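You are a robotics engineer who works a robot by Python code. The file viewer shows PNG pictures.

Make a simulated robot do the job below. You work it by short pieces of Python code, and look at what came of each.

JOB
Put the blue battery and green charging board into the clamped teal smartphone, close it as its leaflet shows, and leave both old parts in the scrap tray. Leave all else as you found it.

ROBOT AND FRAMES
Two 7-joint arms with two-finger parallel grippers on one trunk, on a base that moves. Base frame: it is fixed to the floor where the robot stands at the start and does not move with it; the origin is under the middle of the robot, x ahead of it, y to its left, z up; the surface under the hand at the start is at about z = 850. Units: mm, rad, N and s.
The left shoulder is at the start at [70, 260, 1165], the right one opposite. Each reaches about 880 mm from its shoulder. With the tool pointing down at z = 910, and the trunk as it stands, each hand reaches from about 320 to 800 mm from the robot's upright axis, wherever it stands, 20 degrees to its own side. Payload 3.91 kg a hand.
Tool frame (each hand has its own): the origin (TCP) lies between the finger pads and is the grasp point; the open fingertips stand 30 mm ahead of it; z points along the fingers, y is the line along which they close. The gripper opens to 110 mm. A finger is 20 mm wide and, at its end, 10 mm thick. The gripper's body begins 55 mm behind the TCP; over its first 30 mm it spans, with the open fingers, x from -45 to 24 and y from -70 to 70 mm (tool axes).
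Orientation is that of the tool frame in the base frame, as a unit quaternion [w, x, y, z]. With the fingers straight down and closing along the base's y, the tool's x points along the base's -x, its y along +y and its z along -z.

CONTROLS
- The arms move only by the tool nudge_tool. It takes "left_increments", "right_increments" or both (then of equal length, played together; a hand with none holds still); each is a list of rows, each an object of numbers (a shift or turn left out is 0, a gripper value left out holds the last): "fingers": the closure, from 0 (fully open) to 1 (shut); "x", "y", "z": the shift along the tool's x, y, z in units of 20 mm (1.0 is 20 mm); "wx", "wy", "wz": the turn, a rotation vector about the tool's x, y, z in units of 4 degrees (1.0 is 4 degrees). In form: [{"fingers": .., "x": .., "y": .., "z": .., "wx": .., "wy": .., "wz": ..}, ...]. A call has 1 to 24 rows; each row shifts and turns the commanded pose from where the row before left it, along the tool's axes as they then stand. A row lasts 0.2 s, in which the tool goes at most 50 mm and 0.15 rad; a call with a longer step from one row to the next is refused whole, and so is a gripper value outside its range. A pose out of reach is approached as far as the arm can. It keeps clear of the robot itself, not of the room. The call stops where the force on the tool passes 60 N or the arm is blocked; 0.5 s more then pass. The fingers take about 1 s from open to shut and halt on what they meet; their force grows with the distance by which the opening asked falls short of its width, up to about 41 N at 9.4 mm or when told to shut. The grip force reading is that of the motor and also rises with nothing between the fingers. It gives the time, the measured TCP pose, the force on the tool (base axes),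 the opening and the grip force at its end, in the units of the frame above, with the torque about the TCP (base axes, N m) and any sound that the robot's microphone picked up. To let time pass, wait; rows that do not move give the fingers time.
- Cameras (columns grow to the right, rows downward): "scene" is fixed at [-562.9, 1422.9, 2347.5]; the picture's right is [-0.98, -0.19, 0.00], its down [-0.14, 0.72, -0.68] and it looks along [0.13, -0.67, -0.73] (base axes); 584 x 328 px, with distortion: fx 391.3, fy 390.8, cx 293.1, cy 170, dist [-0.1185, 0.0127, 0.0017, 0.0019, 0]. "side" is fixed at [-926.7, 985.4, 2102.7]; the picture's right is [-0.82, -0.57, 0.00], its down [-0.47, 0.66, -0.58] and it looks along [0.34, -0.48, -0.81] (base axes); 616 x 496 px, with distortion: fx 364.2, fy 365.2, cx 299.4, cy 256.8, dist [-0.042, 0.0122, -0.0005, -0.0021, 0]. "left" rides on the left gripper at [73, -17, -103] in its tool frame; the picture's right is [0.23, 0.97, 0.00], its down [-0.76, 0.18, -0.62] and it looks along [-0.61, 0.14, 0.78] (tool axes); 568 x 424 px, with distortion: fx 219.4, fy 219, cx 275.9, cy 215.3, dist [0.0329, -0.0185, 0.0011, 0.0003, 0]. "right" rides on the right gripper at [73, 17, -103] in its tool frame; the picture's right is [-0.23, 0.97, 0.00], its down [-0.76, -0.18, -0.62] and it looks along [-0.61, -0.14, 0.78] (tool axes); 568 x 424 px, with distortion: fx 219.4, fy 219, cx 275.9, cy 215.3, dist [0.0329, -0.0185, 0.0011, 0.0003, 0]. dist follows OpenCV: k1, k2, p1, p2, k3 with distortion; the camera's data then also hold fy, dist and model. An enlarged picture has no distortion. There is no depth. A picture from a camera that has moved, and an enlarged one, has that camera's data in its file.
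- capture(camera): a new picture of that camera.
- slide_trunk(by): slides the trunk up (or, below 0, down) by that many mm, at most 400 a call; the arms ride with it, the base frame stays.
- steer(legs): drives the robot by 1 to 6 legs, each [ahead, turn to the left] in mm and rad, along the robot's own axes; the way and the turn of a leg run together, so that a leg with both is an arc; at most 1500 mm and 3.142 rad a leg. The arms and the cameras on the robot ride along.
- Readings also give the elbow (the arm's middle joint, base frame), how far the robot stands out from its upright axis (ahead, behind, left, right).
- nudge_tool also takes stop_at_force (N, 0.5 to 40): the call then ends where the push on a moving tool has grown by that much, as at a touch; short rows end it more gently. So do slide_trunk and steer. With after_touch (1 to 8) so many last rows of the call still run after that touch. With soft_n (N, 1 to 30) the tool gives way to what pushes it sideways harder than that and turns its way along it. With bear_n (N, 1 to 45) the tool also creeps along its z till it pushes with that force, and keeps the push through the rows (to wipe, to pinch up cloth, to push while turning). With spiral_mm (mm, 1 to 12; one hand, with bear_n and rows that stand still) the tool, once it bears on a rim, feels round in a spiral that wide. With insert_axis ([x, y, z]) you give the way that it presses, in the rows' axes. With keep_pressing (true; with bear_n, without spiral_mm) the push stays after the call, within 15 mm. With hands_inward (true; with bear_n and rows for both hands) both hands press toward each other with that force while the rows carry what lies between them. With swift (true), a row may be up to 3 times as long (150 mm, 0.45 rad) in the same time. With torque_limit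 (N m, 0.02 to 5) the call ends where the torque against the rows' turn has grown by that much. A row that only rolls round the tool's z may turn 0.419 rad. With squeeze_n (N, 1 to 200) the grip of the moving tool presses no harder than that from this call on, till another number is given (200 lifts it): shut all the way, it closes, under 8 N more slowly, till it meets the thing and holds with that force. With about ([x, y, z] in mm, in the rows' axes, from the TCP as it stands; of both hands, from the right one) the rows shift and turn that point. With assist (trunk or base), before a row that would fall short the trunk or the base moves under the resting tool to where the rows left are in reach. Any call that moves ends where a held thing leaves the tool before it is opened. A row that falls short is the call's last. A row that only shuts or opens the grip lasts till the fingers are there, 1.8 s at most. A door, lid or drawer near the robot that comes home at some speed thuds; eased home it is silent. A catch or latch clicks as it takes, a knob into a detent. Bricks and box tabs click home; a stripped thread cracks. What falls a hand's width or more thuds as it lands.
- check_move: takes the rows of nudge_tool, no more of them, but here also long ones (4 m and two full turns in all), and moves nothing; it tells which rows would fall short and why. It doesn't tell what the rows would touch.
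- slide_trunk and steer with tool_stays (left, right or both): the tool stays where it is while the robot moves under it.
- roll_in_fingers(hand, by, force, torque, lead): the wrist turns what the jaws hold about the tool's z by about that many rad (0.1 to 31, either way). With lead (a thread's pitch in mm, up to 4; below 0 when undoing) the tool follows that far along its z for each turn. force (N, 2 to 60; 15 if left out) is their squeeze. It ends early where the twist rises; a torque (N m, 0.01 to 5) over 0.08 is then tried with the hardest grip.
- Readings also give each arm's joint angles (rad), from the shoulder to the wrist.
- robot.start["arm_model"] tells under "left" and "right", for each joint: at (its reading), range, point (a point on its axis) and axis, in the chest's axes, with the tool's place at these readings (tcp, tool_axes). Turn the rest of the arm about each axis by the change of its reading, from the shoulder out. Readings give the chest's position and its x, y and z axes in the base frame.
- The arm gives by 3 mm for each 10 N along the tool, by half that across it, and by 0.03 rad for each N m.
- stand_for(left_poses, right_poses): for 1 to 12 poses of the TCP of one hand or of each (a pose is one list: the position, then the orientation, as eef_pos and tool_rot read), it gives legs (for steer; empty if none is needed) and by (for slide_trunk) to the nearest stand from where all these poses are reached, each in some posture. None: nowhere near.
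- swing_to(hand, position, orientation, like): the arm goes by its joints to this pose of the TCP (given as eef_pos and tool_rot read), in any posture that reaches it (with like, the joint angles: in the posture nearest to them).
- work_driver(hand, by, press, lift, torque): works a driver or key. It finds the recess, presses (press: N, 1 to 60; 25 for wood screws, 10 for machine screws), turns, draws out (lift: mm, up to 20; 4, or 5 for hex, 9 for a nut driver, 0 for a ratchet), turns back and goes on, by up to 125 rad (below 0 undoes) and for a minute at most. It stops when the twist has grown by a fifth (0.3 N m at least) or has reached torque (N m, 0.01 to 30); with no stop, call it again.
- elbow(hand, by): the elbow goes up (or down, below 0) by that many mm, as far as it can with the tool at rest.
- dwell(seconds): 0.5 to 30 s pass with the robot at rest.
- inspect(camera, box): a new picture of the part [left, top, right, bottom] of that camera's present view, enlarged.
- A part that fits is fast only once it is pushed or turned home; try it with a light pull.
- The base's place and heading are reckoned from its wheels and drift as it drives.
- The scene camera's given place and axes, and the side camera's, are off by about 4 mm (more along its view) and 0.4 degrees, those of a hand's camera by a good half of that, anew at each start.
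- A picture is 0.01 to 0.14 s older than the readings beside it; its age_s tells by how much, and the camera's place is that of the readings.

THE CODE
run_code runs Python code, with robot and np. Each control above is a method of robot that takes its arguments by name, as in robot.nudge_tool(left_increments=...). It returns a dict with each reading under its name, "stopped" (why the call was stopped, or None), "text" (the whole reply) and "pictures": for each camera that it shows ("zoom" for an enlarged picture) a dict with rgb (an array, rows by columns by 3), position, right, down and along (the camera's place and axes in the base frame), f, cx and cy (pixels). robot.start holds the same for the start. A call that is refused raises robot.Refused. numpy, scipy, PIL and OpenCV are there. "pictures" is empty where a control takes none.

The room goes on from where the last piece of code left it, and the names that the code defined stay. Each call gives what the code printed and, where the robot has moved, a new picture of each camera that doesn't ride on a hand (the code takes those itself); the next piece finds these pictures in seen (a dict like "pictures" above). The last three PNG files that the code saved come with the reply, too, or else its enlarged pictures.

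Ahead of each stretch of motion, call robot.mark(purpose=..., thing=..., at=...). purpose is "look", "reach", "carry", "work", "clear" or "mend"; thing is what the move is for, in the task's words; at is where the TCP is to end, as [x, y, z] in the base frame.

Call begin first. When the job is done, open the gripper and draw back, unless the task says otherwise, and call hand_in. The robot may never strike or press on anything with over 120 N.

Request:
begin()

```text
The code runs in /workdir/runs/start0.
time: 0.0
left_eef_pos: [445.7, 443.3, 1098.9]
left_tool_rot: [0.0, 0.0, 1.0, 0.0]
left_contact_force: [0.0, 0.3, -0.3]
left_moment: [0.0, -0.01, 0.01]
left_opening: 110.1
left_grip_force: 0.1
left_joint angles: [-0.398, 2.4, 0.368, 1.925, -1.103, 0.63, 2.407]
left_elbow: [206.9, 509.7, 1418.1]
right_eef_pos: [543.0, -454.1, 1044.4]
right_tool_rot: [-0.001, 0.0, 1.0, -0.001]
right_contact_force: [0.0, 0.2, -1.2]
right_moment: [-0.01, 0.03, -0.01]
right_opening: 110.0
right_grip_force: 0.0
right_joint angles: [2.196, 0.805, -2.203, 1.475, -1.459, 0.429, 2.129]
right_elbow: [306.0, -512.9, 1312.4]
trunk travel left (down, up): [-675.0, 265.0]
robot x, y, heading: [-0.5, -1.9, -0.003]
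stands out: [595.0, 284.0, 590.0, 597.0]
chest position: [0.8, -0.0, 1165.1]
chest axes: [[1.0, 0.0, -0.0002], [0.0, 1.0, 0.0], [0.0002, 0.0, 1.0]]
at 0 s; pictures: scene, side
```

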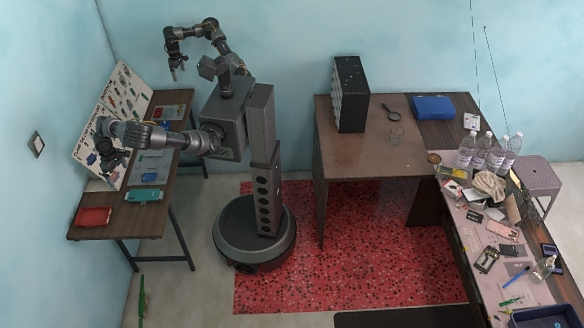

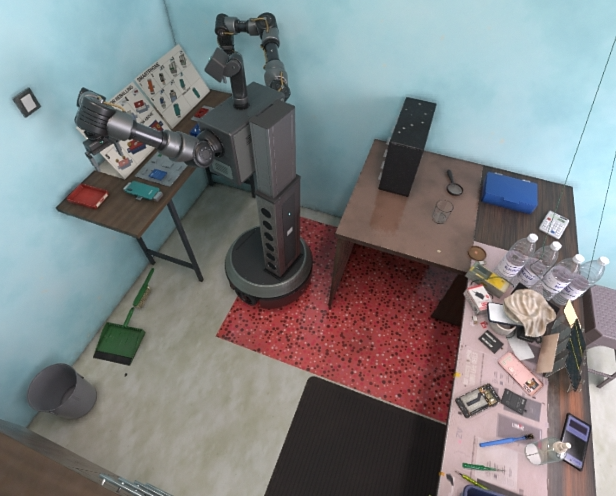

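```python
from PIL import Image
import os
print(robot.start.keys())
def save(p,name,scale=1):
    im=Image.fromarray(p['rgb'])
    if scale!=1: im=im.resize((int(im.width*scale),int(im.height*scale)),Image.LANCZOS)
    im.save(name)
r=robot.inspect(camera='scene',box=[55,50,215,250]); print(r['text']); save(r['pictures']['zoom'],'z1.png')
print({k:v for k,v in r['pictures']['zoom'].items() if k!='rgb'}, r['pictures']['zoom']['rgb'].shape)
r=robot.capture(camera='left'); save(r['pictures']['left'],'l.png',2)
r=robot.capture(camera='right'); save(r['pictures']['right'],'r.png',2)
print(r['text'])
```

```text
dict_keys(['stopped', 'text', 'time', 'left_eef_pos', 'left_tool_rot', 'left_contact_force', 'left_moment', 'left_opening', 'left_grip_force', 'left_joint angles', 'left_elbow', 'right_eef_pos', 'right_tool_rot', 'right_contact_force', 'right_moment', 'right_opening', 'right_grip_force', 'right_joint angles', 'right_elbow', 'trunk travel left (down, up)', 'robot x, y, heading', 'stands out', 'chest position', 'chest axes', 'pictures', 'arm_model'])
1.54 times; it has an f, cx and cy of its own
{'position': array([-562.9, 1422.9, 2347.5]), 'right': array([-0.9812, -0.1931,  0.    ]), 'down': array([-0.1412,  0.7176, -0.682 ]), 'along': array([ 0.1317, -0.6691, -0.7314]), 'f': 601.6, 'cx': 527.0, 'cy': 197.6, 'age_s': 0.052} (327, 584, 3)
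taken
at 0 s; pictures: z1.png, l.png, r.png
```

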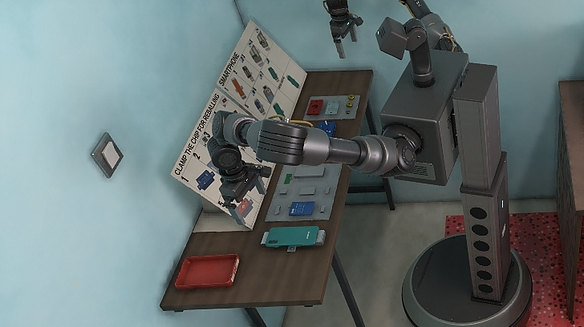

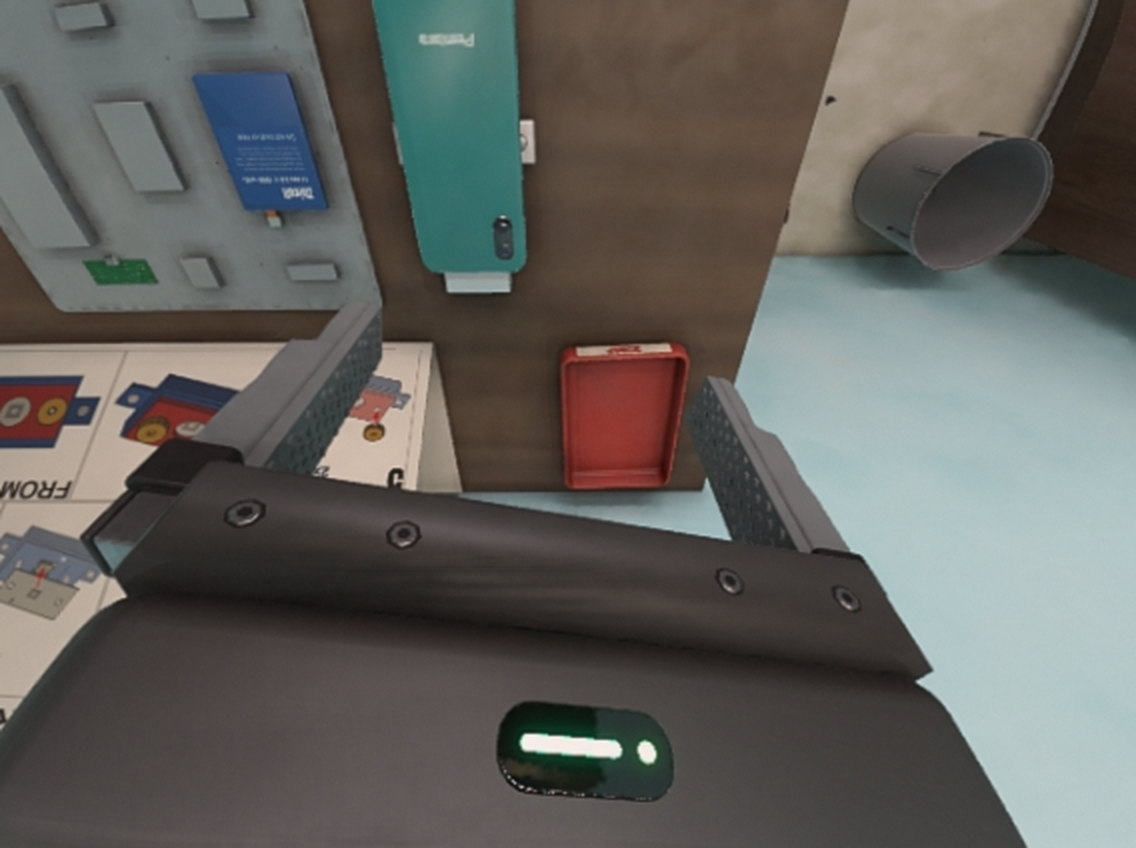

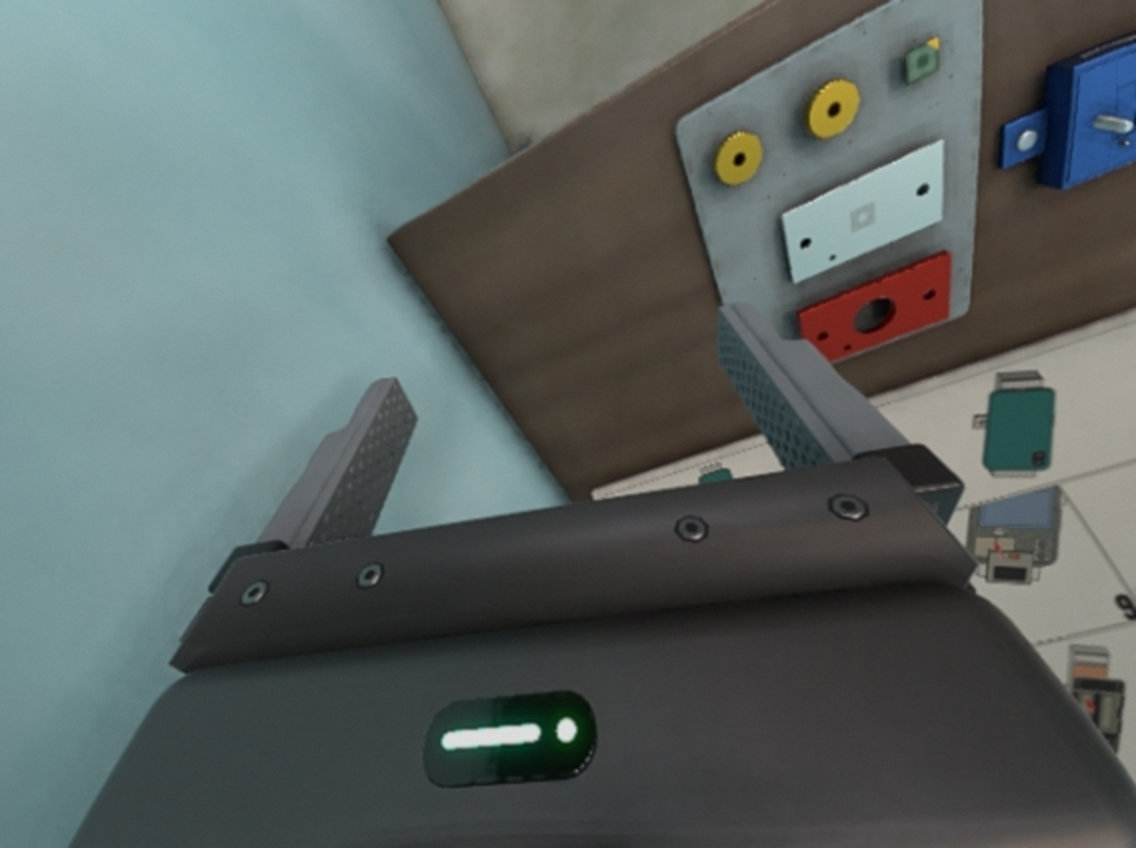

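```python
def zoom(cam,box,name,scale=2,rot=0):
    r=robot.inspect(camera=cam,box=box); p=r['pictures']['zoom']
    im=Image.fromarray(p['rgb'])
    im=im.resize((int(im.width*scale),int(im.height*scale)),Image.LANCZOS)
    if rot: im=im.rotate(rot,expand=True,resample=Image.BICUBIC)
    im.save(name); print(r['text'])
    return p
p1=zoom('side',[128,38,218,130],'z1.png')
p2=zoom('scene',[80,58,170,125],'z2.png')
```

```text
5.27 times; it has an f, cx and cy of its own
4.51 times; it has an f, cx and cy of its own
at 0 s; pictures: z1.png, z2.png
```

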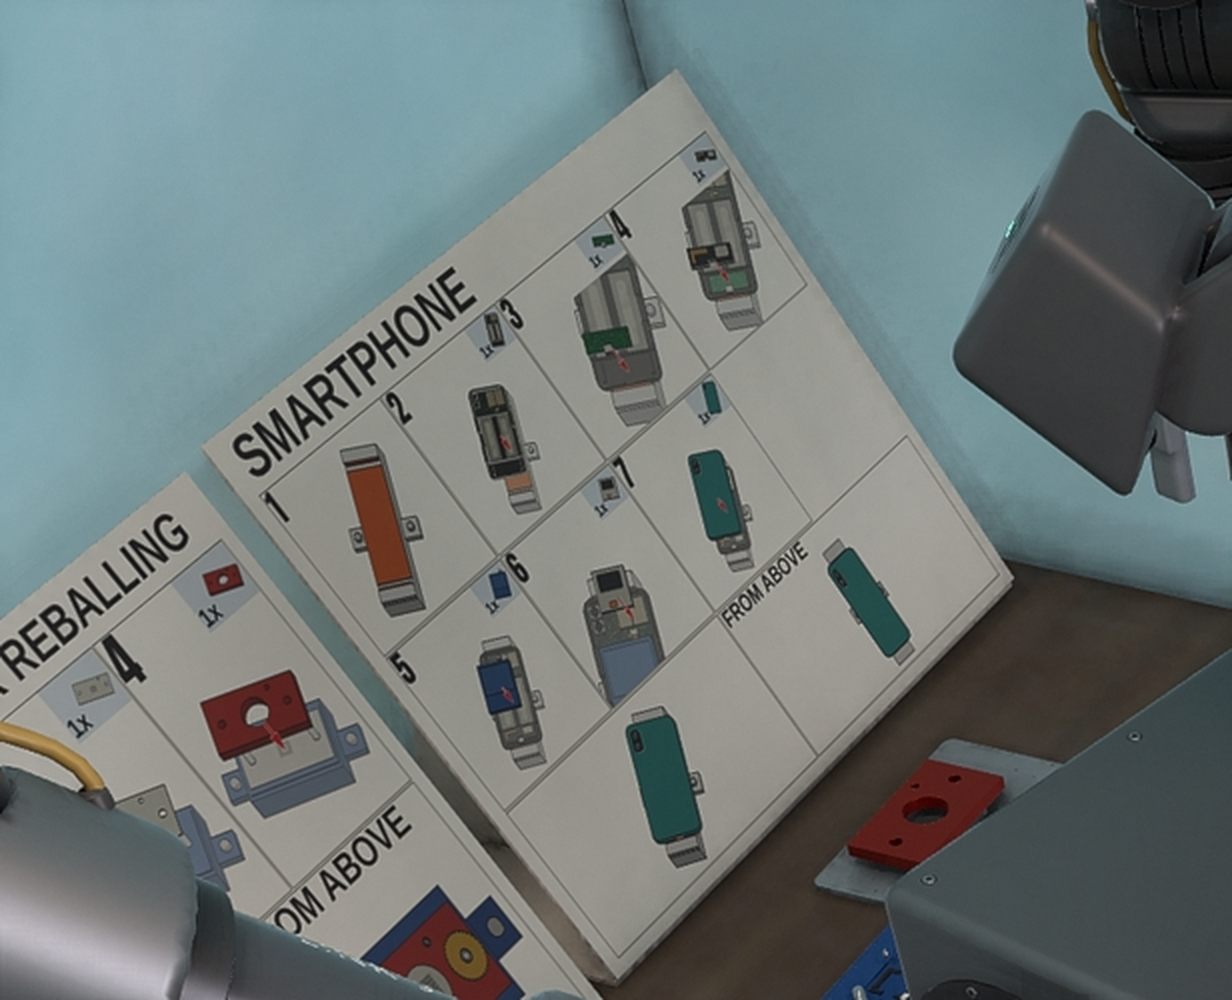

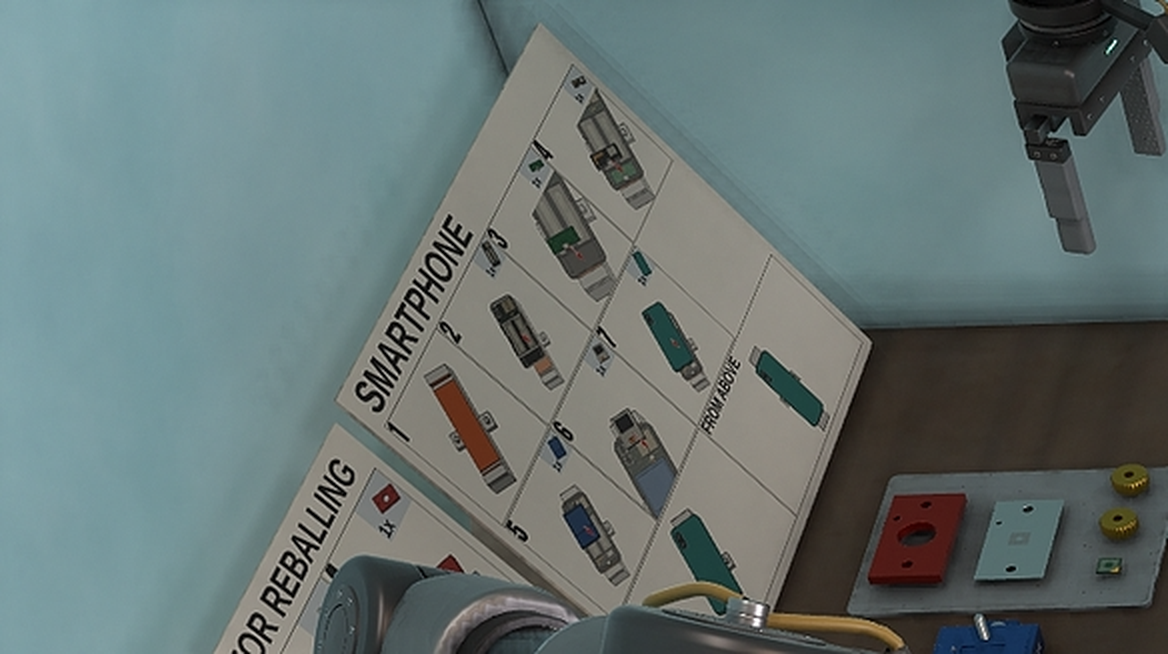

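```python
import cv2
def ray(p,u,v):
    d=p['along']+p['right']*(u-p['cx'])/p['f']+p['down']*(v-p['cy'])/p['f']
    return d/np.linalg.norm(d)
def proj(p,X):
    d=np.asarray(X,float)-p['position']
    z=d@p['along']
    return np.stack([p['cx']+p['f']*(d@p['right'])/z, p['cy']+p['f']*(d@p['down'])/z],-1)
def onz(p,u,v,z):
    d=ray(p,u,v); t=(z-p['position'][2])/d[2]; return p['position']+t*d
def tri(obs):
    A=np.zeros((3,3));b=np.zeros(3)
    for p,u,v in obs:
        d=ray(p,u,v);M=np.eye(3)-np.outer(d,d);A+=M;b+=M@p['position']
    X=np.linalg.solve(A,b)
    return X,[np.round(proj(p,X)-np.array([u,v]),1) for p,u,v in obs]
for a,b in [((677,70),(541,24)),((204,445),(336,400)),((1013,577),(871,343))]:
    print(tri([(p1,a[0]/2,a[1]/2),(p2,b[0]/2,b[1]/2)]))
# average several zooms for a clean view
src=np.float32([[204,445],[677,70],[1013,577],[618,978]])/2
dst=np.float32([[0,0],[1500,0],[1500,1400],[0,1400]])
ims=[]
for i in range(4):
    p=robot.inspect(camera='side',box=[136,42,210,122])['pictures']['zoom']
    ims.append(p['rgb'].astype(float))
print(p['f'])
src2=np.float32([proj(p,p1['position']+1000*ray(p1,*s)) for s in src])
H=cv2.getPerspectiveTransform(src2,dst)
W=cv2.warpPerspective(np.mean(ims,0).astype(np.float32),H,(1500,1400),flags=cv2.INTER_CUBIC)
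W=np.clip(W*1.4,0,255).astype(np.uint8)
Image.fromarray(W).save('z1.png')
```

```text
(array([ 841.79495235, -366.23107749, 1164.25924397]), [array([-1.4, 10.4]), array([-0.4, -7.9])])
(array([ 765.92211022,   12.17134497, 1154.39270594]), [array([-0.9, 10.4]), array([-0.8, -8.1])])
(array([ 702.98185842, -399.38188827,  917.09048617]), [array([-1.6, 10.3]), array([-0.5, -8. ])])
2205.7
at 0 s; pictures: z1.png
```

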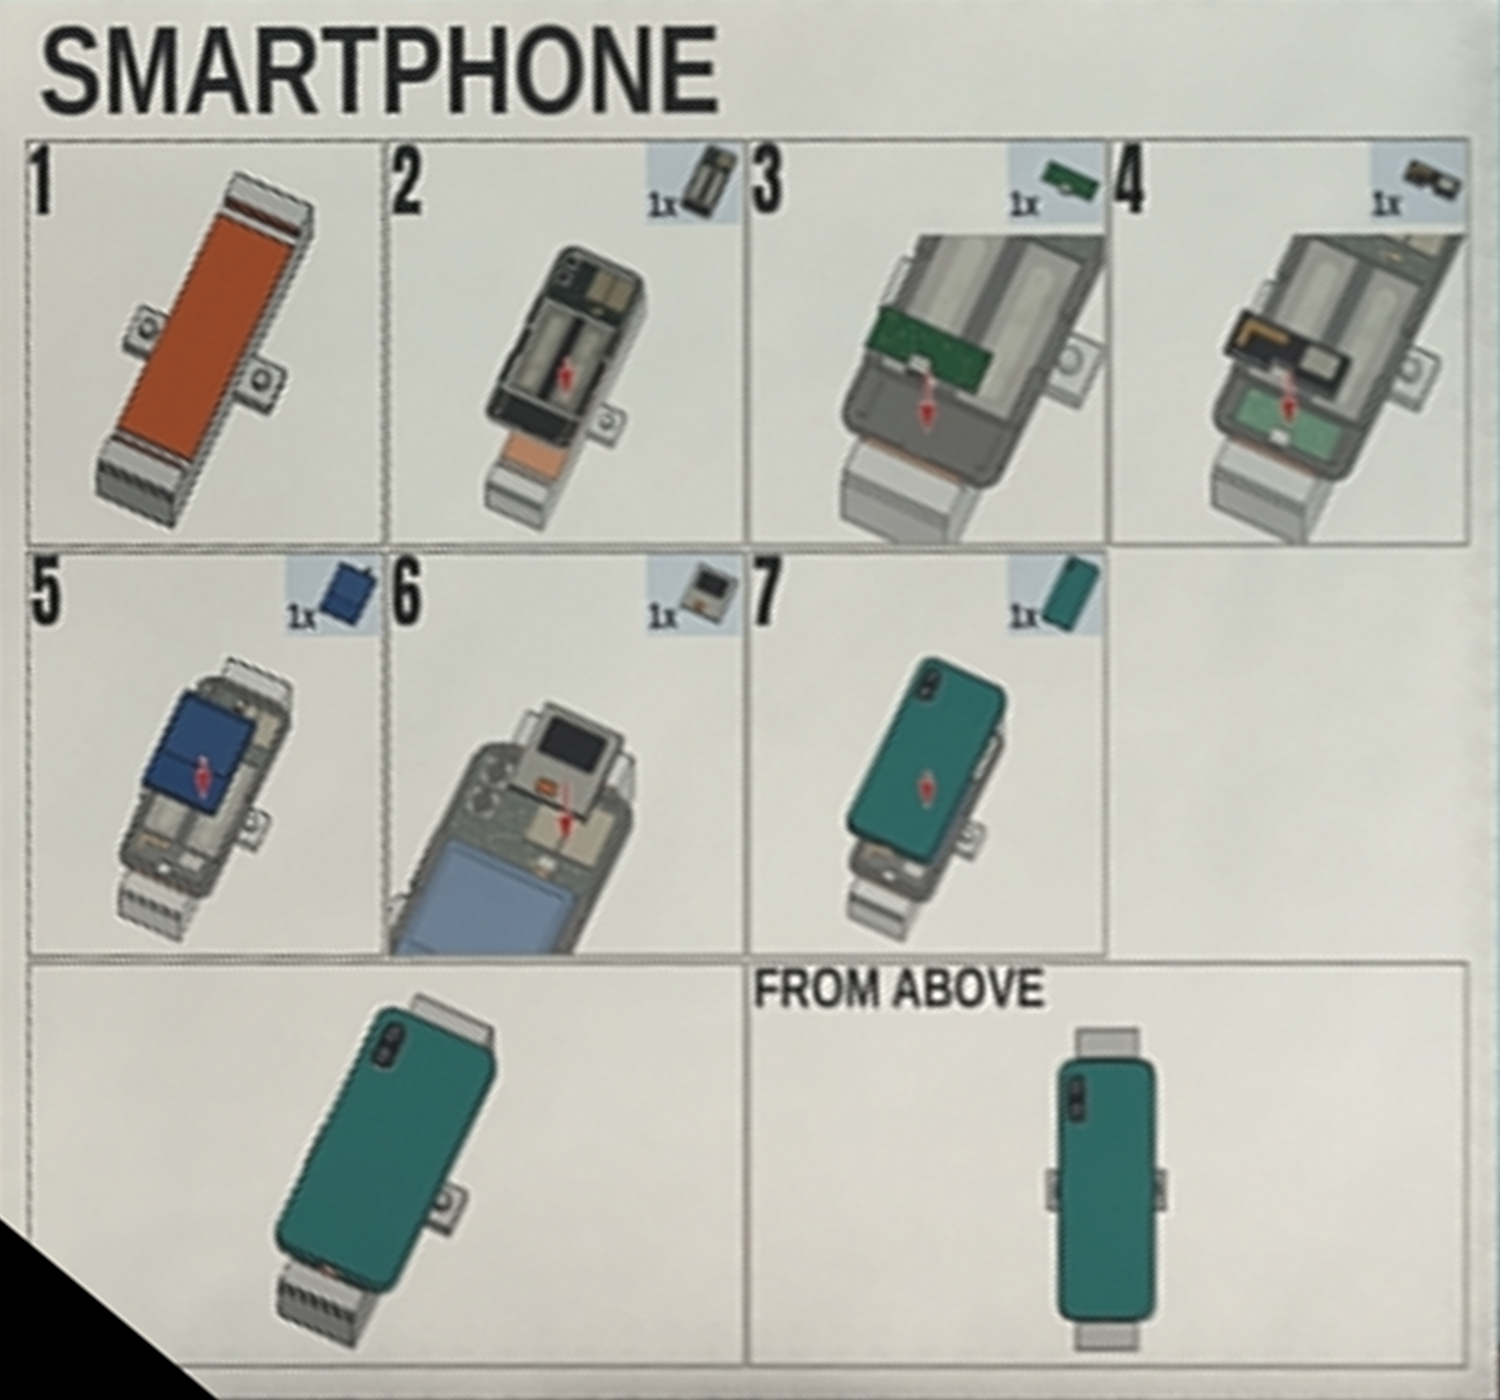

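```python
pa=zoom('scene',[112,145,182,210],'z1.png')
pb=zoom('side',[112,145,192,210],'z2.png')
pc=zoom('left',[0,0,290,170],'z3.png')
```

```text
4.89 times; it has an f, cx and cy of its own
7.54 times; it has an f, cx and cy of its own
1.84 times; it has an f, cx and cy of its own
at 0 s; pictures: z1.png, z2.png, z3.png
```

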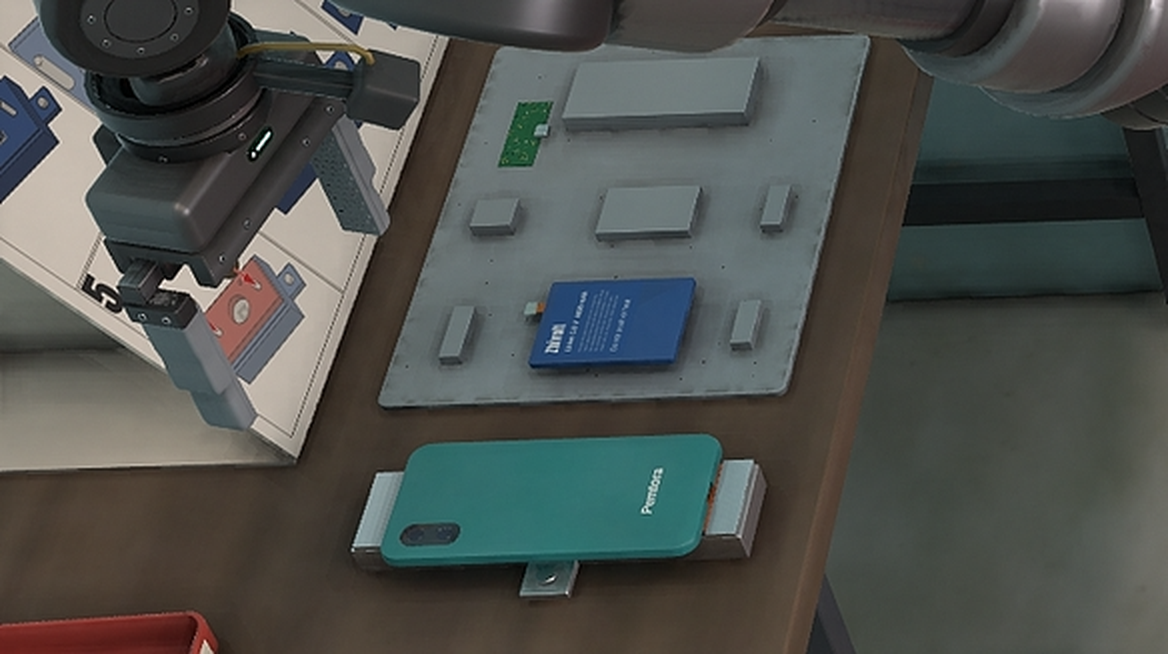

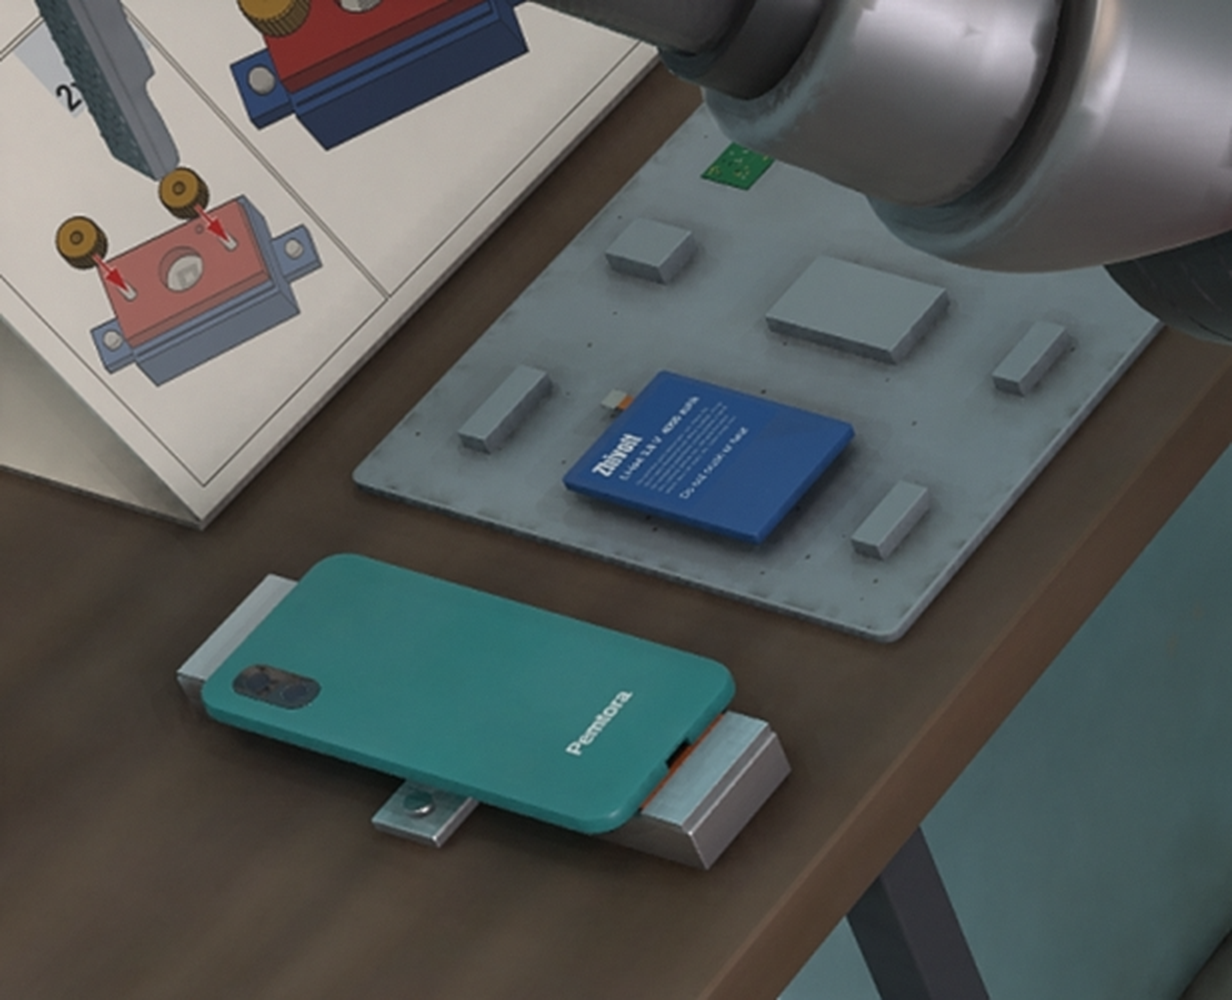

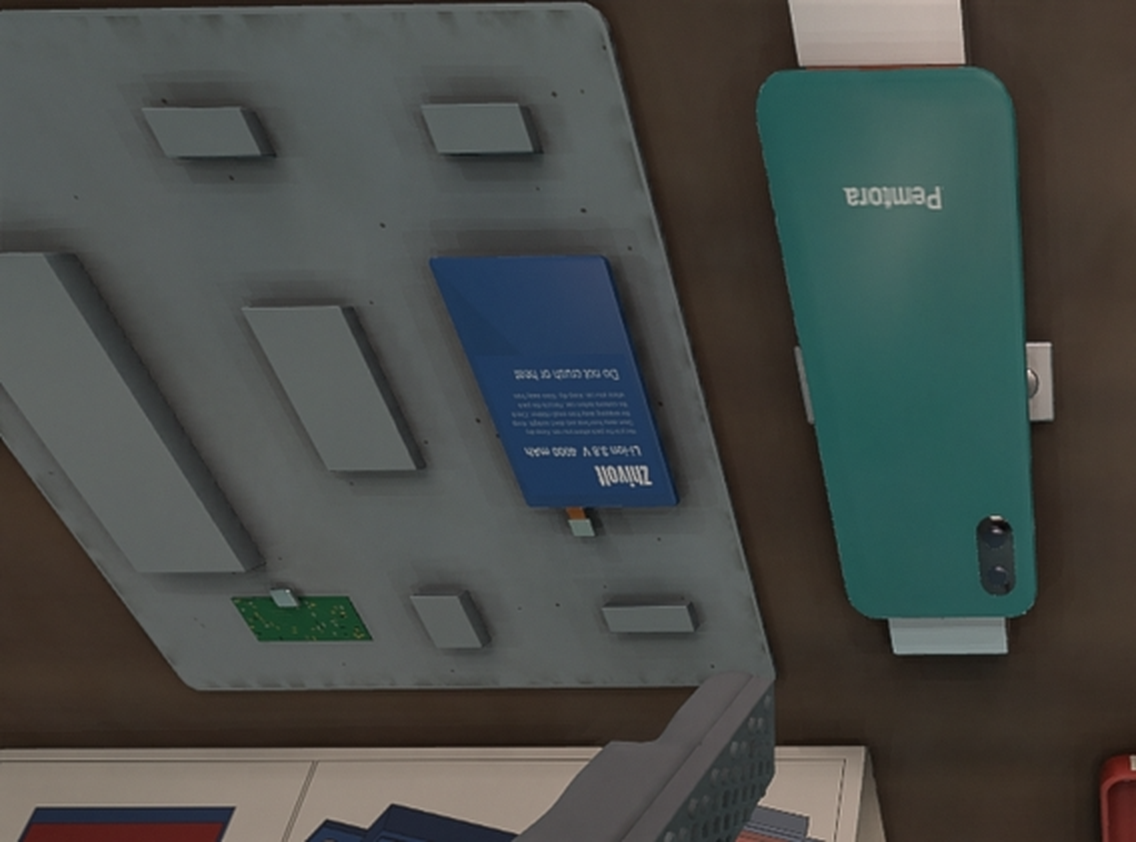

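```python
pts={
'bat_far_left':((529,361),(565,481),(679,503)),
'bat_far_right':((553,282),(664,372),(528,505)),
'bat_near_right':((695,279),(853,424),(430,258)),
'bat_near_left':((677,358),(759,538),(605,256)),
'mat_far_left':((378,405),(352,482),(777,688)),
'mat_near_left':((787,391),(897,639),(597,3)),
'shieldblk_far_right':((481,198),(641,216),(411,595)),
'shieldblk_near_left':((510,224),(657,268),(458,595)),
'batblk_near_right':((702,186),(947,290),(243,308)),
'batblk_far_left':((596,232),(766,317),(407,470)),
}
for k,(a,b,c) in pts.items():
    print(k, tri([(pa,a[0]/2,a[1]/2),(pb,b[0]/2,b[1]/2),(pc,c[0]/2,c[1]/2)]))
    print('   ', tri([(pa,a[0]/2,a[1]/2),(pc,c[0]/2,c[1]/2)])[0], tri([(pb,b[0]/2,b[1]/2),(pc,c[0]/2,c[1]/2)])[0])
print({k:v for k,v in pc.items() if k!='rgb'})
print(robot.start['arm_model'])
```

```text
bat_far_left (array([464.71650022, 295.16336815, 877.09337701]), [array([-11. ,  -6.9]), array([ 5.1, 12.5]), array([-2.4, -9.2])])
    [478.91424941 277.04680764 839.00067376] [468.30764536 296.04806317 884.00228677]
bat_far_right (array([477.84784691, 241.23695298, 877.38236109]), [array([-10.9,  -7.1]), array([ 4.8, 13.4]), array([-3.7, -9.3])])
    [501.79654915 207.85334531 821.95533951] [482.38189958 241.5673195  882.89718177]
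bat_near_right (array([411.10856951, 219.96039021, 871.01559941]), [array([-12. ,  -7.1]), array([ 7.3, 16.1]), array([ -6.5, -11.5])])
    [421.79723738 194.6226408  828.65833679] [415.5091372  222.04645036 879.01167084]
bat_near_left (array([397.65421189, 273.47116459, 869.2802617 ]), [array([-12.8,  -6.4]), array([ 8., 15.]), array([ -5.2, -12.4])])
    [405.05094606 255.54704472 833.03733756] [402.20598004 275.78069343 877.850207  ]
mat_far_left (array([532.44005398, 329.84854724, 869.089574  ]), [array([-10.3,  -8.3]), array([ 4.8, 10.4]), array([ 1.4, -7.5])])
    [548.04353873 316.70321244 837.38238785] [536.35224824 329.18621073 874.86857173]
mat_near_left (array([340.38076875, 272.28221309, 854.56288577]), [array([-12. ,  -6.3]), array([ 8.6, 15.6]), array([ -5.4, -13.3])])
    [341.84557202 259.56026165 826.40195993] [345.29005302 274.64198383 863.64492744]
shieldblk_far_right (array([514.88163376, 211.4068051 , 904.47995287]), [array([-2.1, -8.1]), array([-0.8, 13.5]), array([-0.5, -0.9])])
    [533.06752448 189.43416837 869.38906601] [514.08618351 210.75662225 910.63099169]
shieldblk_near_left (array([516.24480537, 209.94853705, 881.06886786]), [array([-10.6,  -6.9]), array([ 2.9, 13.4]), array([-5.4, -9.3])])
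    [560.08658578 154.59499148 800.29476619] [523.45802851 207.86272735 882.53255129]
batblk_near_right (array([439.74934515, 152.43822118, 866.68452518]), [array([-12.1,  -6.6]), array([ 7.2, 16.1]), array([ -9.1, -11.3])])
    [456.17342033 115.93281118 816.60017458] [445.12372035 153.79035927 872.48951221]
batblk_far_left (array([477.01986038, 198.30024631, 871.52097488]), [array([-11.6,  -7.3]), array([ 6.2, 12.9]), array([-3.1, -9.9])])
    [506.17716656 151.91759452 804.97414137] [482.52296945 198.37602    876.47006381]
{'position': array([ 371.2,  425.7, 1199.5]), 'right': array([-0.2272,  0.9739, -0.0012]), 'down': array([0.7619, 0.1784, 0.6226]), 'along': array([ 0.6065,  0.1404, -0.7825]), 'f': 402.7, 'cx': 542.1, 'cy': 453.9, 'age_s': 0.034}
{'left': {'at': [-0.39794, 2.39983, 0.36826, 1.92527, -1.10218, 0.63059, 2.40646], 'range': [[-1.15192, 2.96706], [-0.40143, 2.56563], [-2.56563, 2.56563], [0.03491, 2.51327], [-1.46608, 1.46608], [-2.00713, 2.00713], [-3.00197, 3.00197]], 'point': [[69.8, 187.8, 0.1], [69.8, 260.2, 0.1], [102.2, 336.9, 77.2], [207.5, 507.6, 253.0], [410.7, 412.2, 186.7], [444.7, 442.9, 124.1], [444.7, 442.9, 69.1]], 'axis': [[0.0, -1.0, 0.0], [0.9219, 0.0, -0.3873], [-0.2856, -0.6756, -0.6797], [0.0877, 0.6878, -0.7206], [-0.5991, -0.5415, -0.5898], [-0.6705, 0.7419, -0.0001], [-0.0002, 0.0, 1.0]], 'slides': [False, False, False, False, False, False, False], 'tcp': [444.7, 442.9, -65.9], 'tool_axes': [[-1.0, 0.0002, -0.0002], [0.0002, 1.0, 0.0], [0.0002, 0.0, -1.0]]}, 'right': {'at': [2.19493, 0.80425, -2.2033, 1.47411, -1.45997, 0.43005, 2.12913], 'range': [[-1.15192, 2.96706], [-0.40143, 2.56563], [-2.56563, 2.56563], [0.03491, 2.51327], [-1.46608, 1.46608], [-2.00713, 2.00713], [-3.00197, 3.00197]], 'point': [[69.8, -187.8, 0.1], [69.8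, -260.1, 0.1], [133.7, -341.9, 46.1], [308.1, -515.3, 149.2], [524.4, -426.1, 138.8], [541.5, -453.5, 68.4], [541.5, -453.5, 13.4]], 'axis': [[0.0, -1.0, 0.0], [0.5845, 0.0, -0.8114], [0.5629, -0.7203, 0.4055], [-0.126, 0.4101, 0.9033], [0.4814, -0.7709, 0.4171], [0.8481, 0.5298, 0.0003], [0.0004, 0.0, -1.0]], 'slides': [False, False, False, False, False, False, False], 'tcp': [541.6, -453.6, -121.6], 'tool_axes': [[-1.0, 0.0, -0.0004], [0.0, 1.0, 0.0], [0.0004, 0.0, -1.0]]}}
at 0 s; pictures: none, as the robot has not moved
```

```python
from scipy.spatial.transform import Rotation as Rot
def q2R(q): return Rot.from_quat([q[1],q[2],q[3],q[0]]).as_matrix()
def R2q(R):
    q=Rot.from_matrix(R).as_quat(); return [q[3],q[0],q[1],q[2]]
r=robot.capture(camera='left'); print({k:v for k,v in r.items() if k!='pictures'})
pl=r['pictures']['left']; print({k:v for k,v in pl.items() if k!='rgb'})
def projd(p,X):
    d=np.asarray(X,float)-p['position']
    z=d@p['along']; x=(d@p['right'])/z; y=(d@p['down'])/z
    if 'dist' in p and p['dist'] is not None:
        k1,k2,a,b,k3=p['dist']; r2=x*x+y*y; s=1+k1*r2+k2*r2*r2+k3*r2**3
        x,y=x*s+2*a*x*y+b*(r2+2*x*x), y*s+a*(r2+2*y*y)+2*b*x*y
    return np.stack([p['cx']+p['f']*x,p['cy']+p.get('fy',p['f'])*y],-1)
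def ortho(p,xr,yr,z,s=2,th=0,org=(0,0)):
    # picture: up = +x, left = +y
    xs=np.arange(xr[1],xr[0],-1/s); ys=np.arange(yr[1],yr[0],-1/s)
    X,Y=np.meshgrid(xs,ys,indexing='ij')
    c,sn=np.cos(th),np.sin(th)
    P=np.stack([org[0]+c*X-sn*Y,org[1]+sn*X+c*Y,np.full_like(X,z)],-1)
    uv=projd(p,P).astype(np.float32)
    return cv2.remap(p['rgb'],uv[...,0],uv[...,1],cv2.INTER_CUBIC)
def grid(im,xr,yr,s,step=50,col=(255,255,0)):
    im=im.copy(); ov=im.copy()
    for x in np.arange(np.ceil(xr[0]/step)*step,xr[1],step):
        v=int(round((xr[1]-x)*s)); cv2.line(ov,(0,v),(im.shape[1],v),col,1); cv2.putText(im,f'{x:g}',(2,v-2),0,0.45,col,1); cv2.putText(ov,f'{x:g}',(2,v-2),0,0.45,col,1)
    for y in np.arange(np.ceil(yr[0]/step)*step,yr[1],step):
        u=int(round((yr[1]-y)*s)); cv2.line(ov,(u,0),(u,im.shape[0]),col,1); cv2.putText(im,f'{y:g}',(u+2,12),0,0.45,col,1); cv2.putText(ov,f'{y:g}',(u+2,12),0,0.45,col,1)
    return cv2.addWeighted(im,0.65,ov,0.35,0)
xr,yr=(280,750),(0,680)
Image.fromarray(grid(ortho(pl,xr,yr,860),xr,yr,2)).save('z1.png')
```

```text
{'stopped': None, 'text': 'taken', 'taken': ''}
{'position': array([ 371.2,  425.7, 1199.5]), 'right': array([-0.2272,  0.9739, -0.0012]), 'down': array([0.7619, 0.1784, 0.6226]), 'along': array([ 0.6065,  0.1404, -0.7825]), 'f': 219.4, 'cx': 275.9, 'cy': 215.3, 'fy': 219.0, 'dist': array([ 0.0329, -0.0185,  0.0011,  0.0003,  0.    ]), 'model': 'radial', 'age_s': 0.034}
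at 0 s; pictures: z1.png
```

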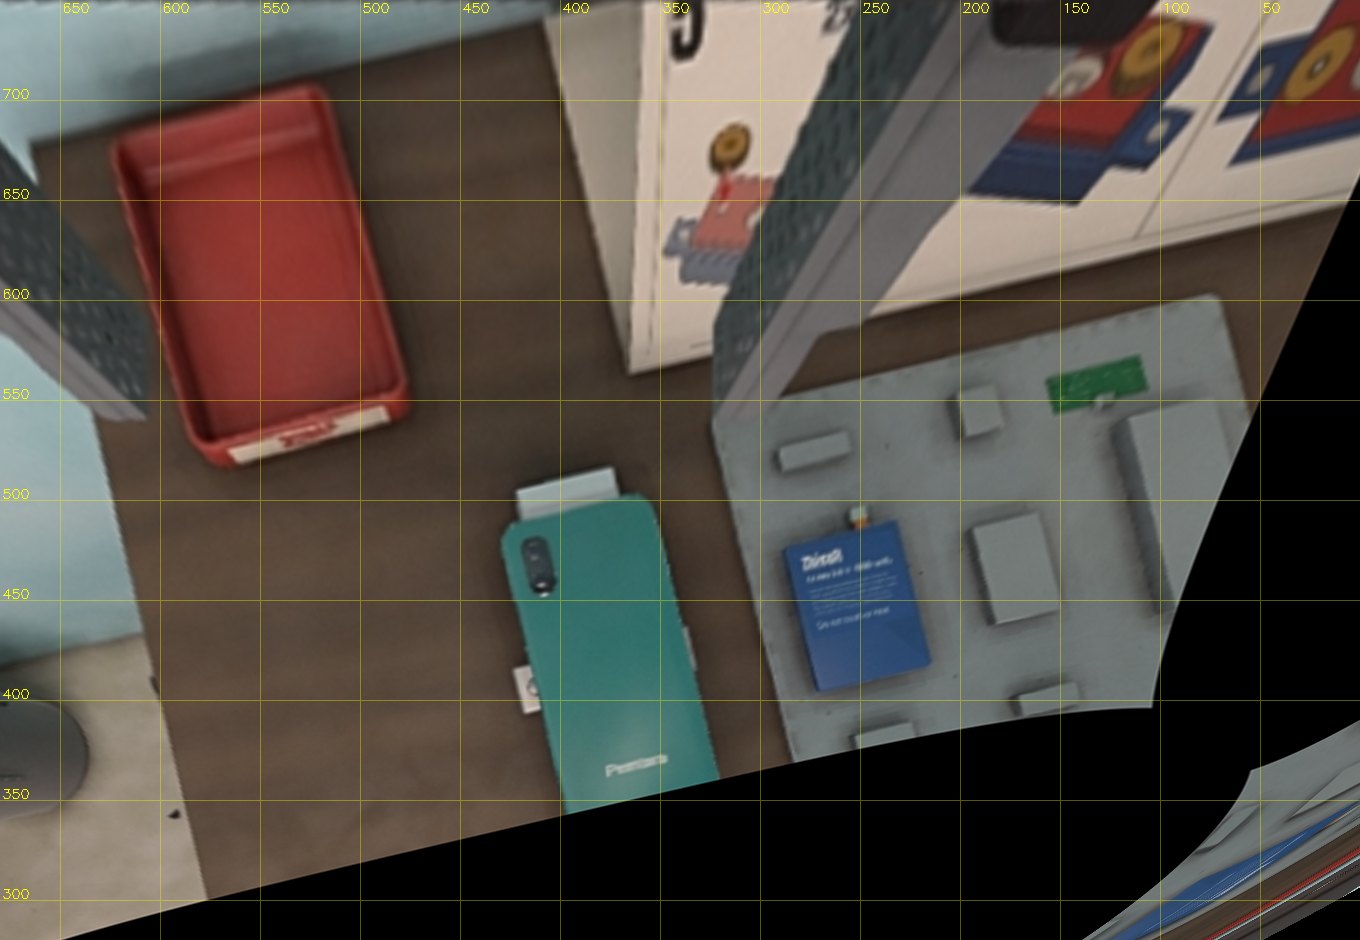

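```python
st=robot.start
for h in ['left','right']:
    p=robot.capture(camera=h)['pictures'][h]
    R=q2R(st[h+'_tool_rot']); t=np.array(st[h+'_eef_pos'])
    print(h,R.T@(p['position']-t),R.T@p['right'],R.T@p['down'],R.T@p['along'])
R=q2R(st['left_tool_rot']); t=np.array(st['left_eef_pos'])
def draw(p,pts,name,scale=2,lines=(),gain=1.0):
    im=cv2.resize(np.clip(p['rgb'].astype(float)*gain,0,255).astype(np.uint8),None,fx=scale,fy=scale,interpolation=cv2.INTER_CUBIC)
    for X in pts:
        u,v=(projd(p,X)+0.5)*scale-0.5
        cv2.circle(im,(int(round(u)),int(round(v))),3,(255,255,0),1)
    for a,b in lines:
        A=(projd(p,a)+0.5)*scale-0.5;B=(projd(p,b)+0.5)*scale-0.5
        cv2.line(im,tuple(np.round(A).astype(int)),tuple(np.round(B).astype(int)),(255,255,0),1)
    Image.fromarray(im).save(name)
fa=robot.inspect(camera='left',box=[120,140,215,211])['pictures']['zoom']
fb=robot.inspect(camera='left',box=[320,175,415,246])['pictures']['zoom']
P=[t+R@np.array([x,y,z]) for x in(-10,10) for y in (-65,-55,55,65) for z in (30,0)]
draw(fa,P,'z1.png',gain=1.3);draw(fb,P,'z2.png',gain=1.3)
print(fa['f'],fa['cx'],fa['cy'],fb['f'],fb['cx'],fb['cy'])
```

```text
left [  74.5  -17.6 -100.6] [0.2272 0.9739 0.0012] [-0.7619  0.1784 -0.6226] [-0.6065  0.1404  0.7825]
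right [  73.10328839   17.09671161 -101.58839342] [-0.2272976  0.9738976 -0.0024024] [-0.76105423 -0.17924577 -0.62346611] [-0.60756447 -0.13983553  0.78176767]
1304.7 922.7 446.7 1303.0 -255.5 239.1
at 0 s; pictures: z1.png, z2.png
```

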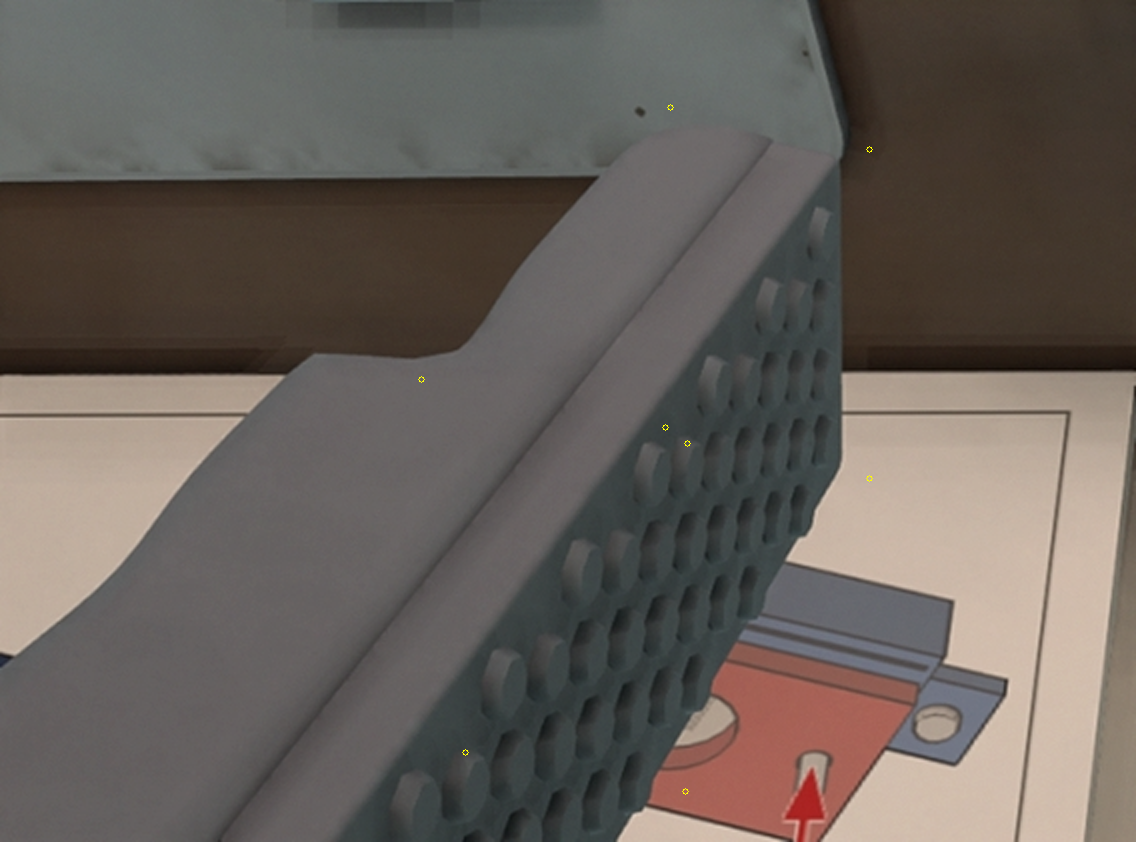

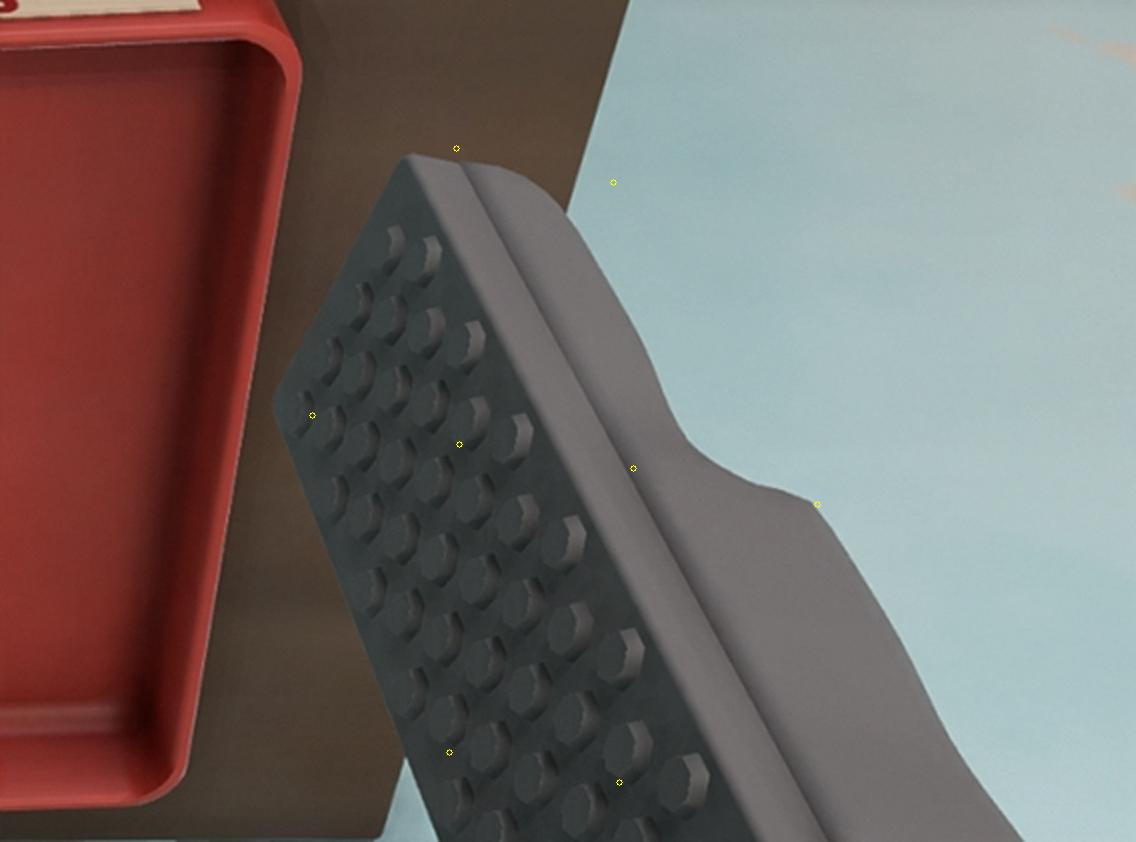

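```python
import time
S={'last':robot.start}
def pose(h='left',r=None):
    r=r or S['last']; return q2R(r[h+'_tool_rot']),np.array(r[h+'_eef_pos'],float)
V={}
def shot(name,box=(0,0,568,300),k=4,h='left'):
    # mosaic of enlarged tiles, as one pinhole picture
    F=219.4*k; w,hh=568/k,424/k
    nx=max(1,int(np.ceil((box[2]-box[0])/(w*0.9)))); ny=max(1,int(np.ceil((box[3]-box[1])/(hh*0.9))))
    xs=np.linspace(box[0],max(box[0],box[2]-w),nx); ys=np.linspace(box[1],max(box[1],box[3]-hh),ny)
    CX=(275.9-box[0])*k; CY=(215.3-box[1])*k
    Wd,Hd=int((box[2]-box[0])*k),int((box[3]-box[1])*k)
    acc=np.zeros((Hd,Wd,3),np.float32); wt=np.zeros((Hd,Wd),np.float32)
    for x in xs:
        for y in ys:
            p=robot.inspect(camera=h,box=[float(x),float(y),float(min(568,x+w)),float(min(424,y+hh))])['pictures']['zoom']
            s=F/p['f']; M=np.float32([[s,0,CX-s*p['cx']],[0,s,CY-s*p['cy']]])
            H_,W_=p['rgb'].shape[:2]
            m=np.minimum.outer(np.minimum(np.arange(H_),np.arange(H_)[::-1]),np.minimum(np.arange(W_),np.arange(W_)[::-1])).astype(np.float32)
            m=np.clip(m-2,0,30)
            a=cv2.warpAffine(p['rgb'].astype(np.float32),M,(Wd,Hd),flags=cv2.INTER_CUBIC); mm=cv2.warpAffine(m,M,(Wd,Hd))
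            acc+=a*mm[...,None]; wt+=mm
    img=np.clip(acc/np.maximum(wt,1e-6)[...,None],0,255).astype(np.uint8)
    R,t=pose(h)
    v=dict(rgb=img,f=F,cx=CX,cy=CY,position=p['position'],right=p['right'],down=p['down'],along=p['along'],R=R,t=t,open=S['last'][h+'_opening'],hand=h)
    v['given']={k_:p[k_] for k_ in('position','right','down','along')}
    V[name]=v; return v
t0=time.time(); v=shot('start',k=4); print(time.time()-t0, v['rgb'].shape)
Image.fromarray(v['rgb']).save('z1.png')
for z in (872,880):
    print([np.round(onz(pc,u/2,w/2,z),1) for u,w in [(755,70),(1012,68),(1038,617),(852,619)]])
```

```text
14.911729335784912 (1200, 2272, 3)
[array([349.9, 324.2, 872. ]), array([332.9, 395.3, 872. ]), array([483.2, 432.2, 872. ]), array([501.1, 359.1, 872. ])]
[array([350.4, 326.6, 880. ]), array([333.8, 396. , 880. ]), array([480.5, 432.1, 880. ]), array([497.9, 360.8, 880. ])]
at 0 s; pictures: none, as the robot has not moved
```

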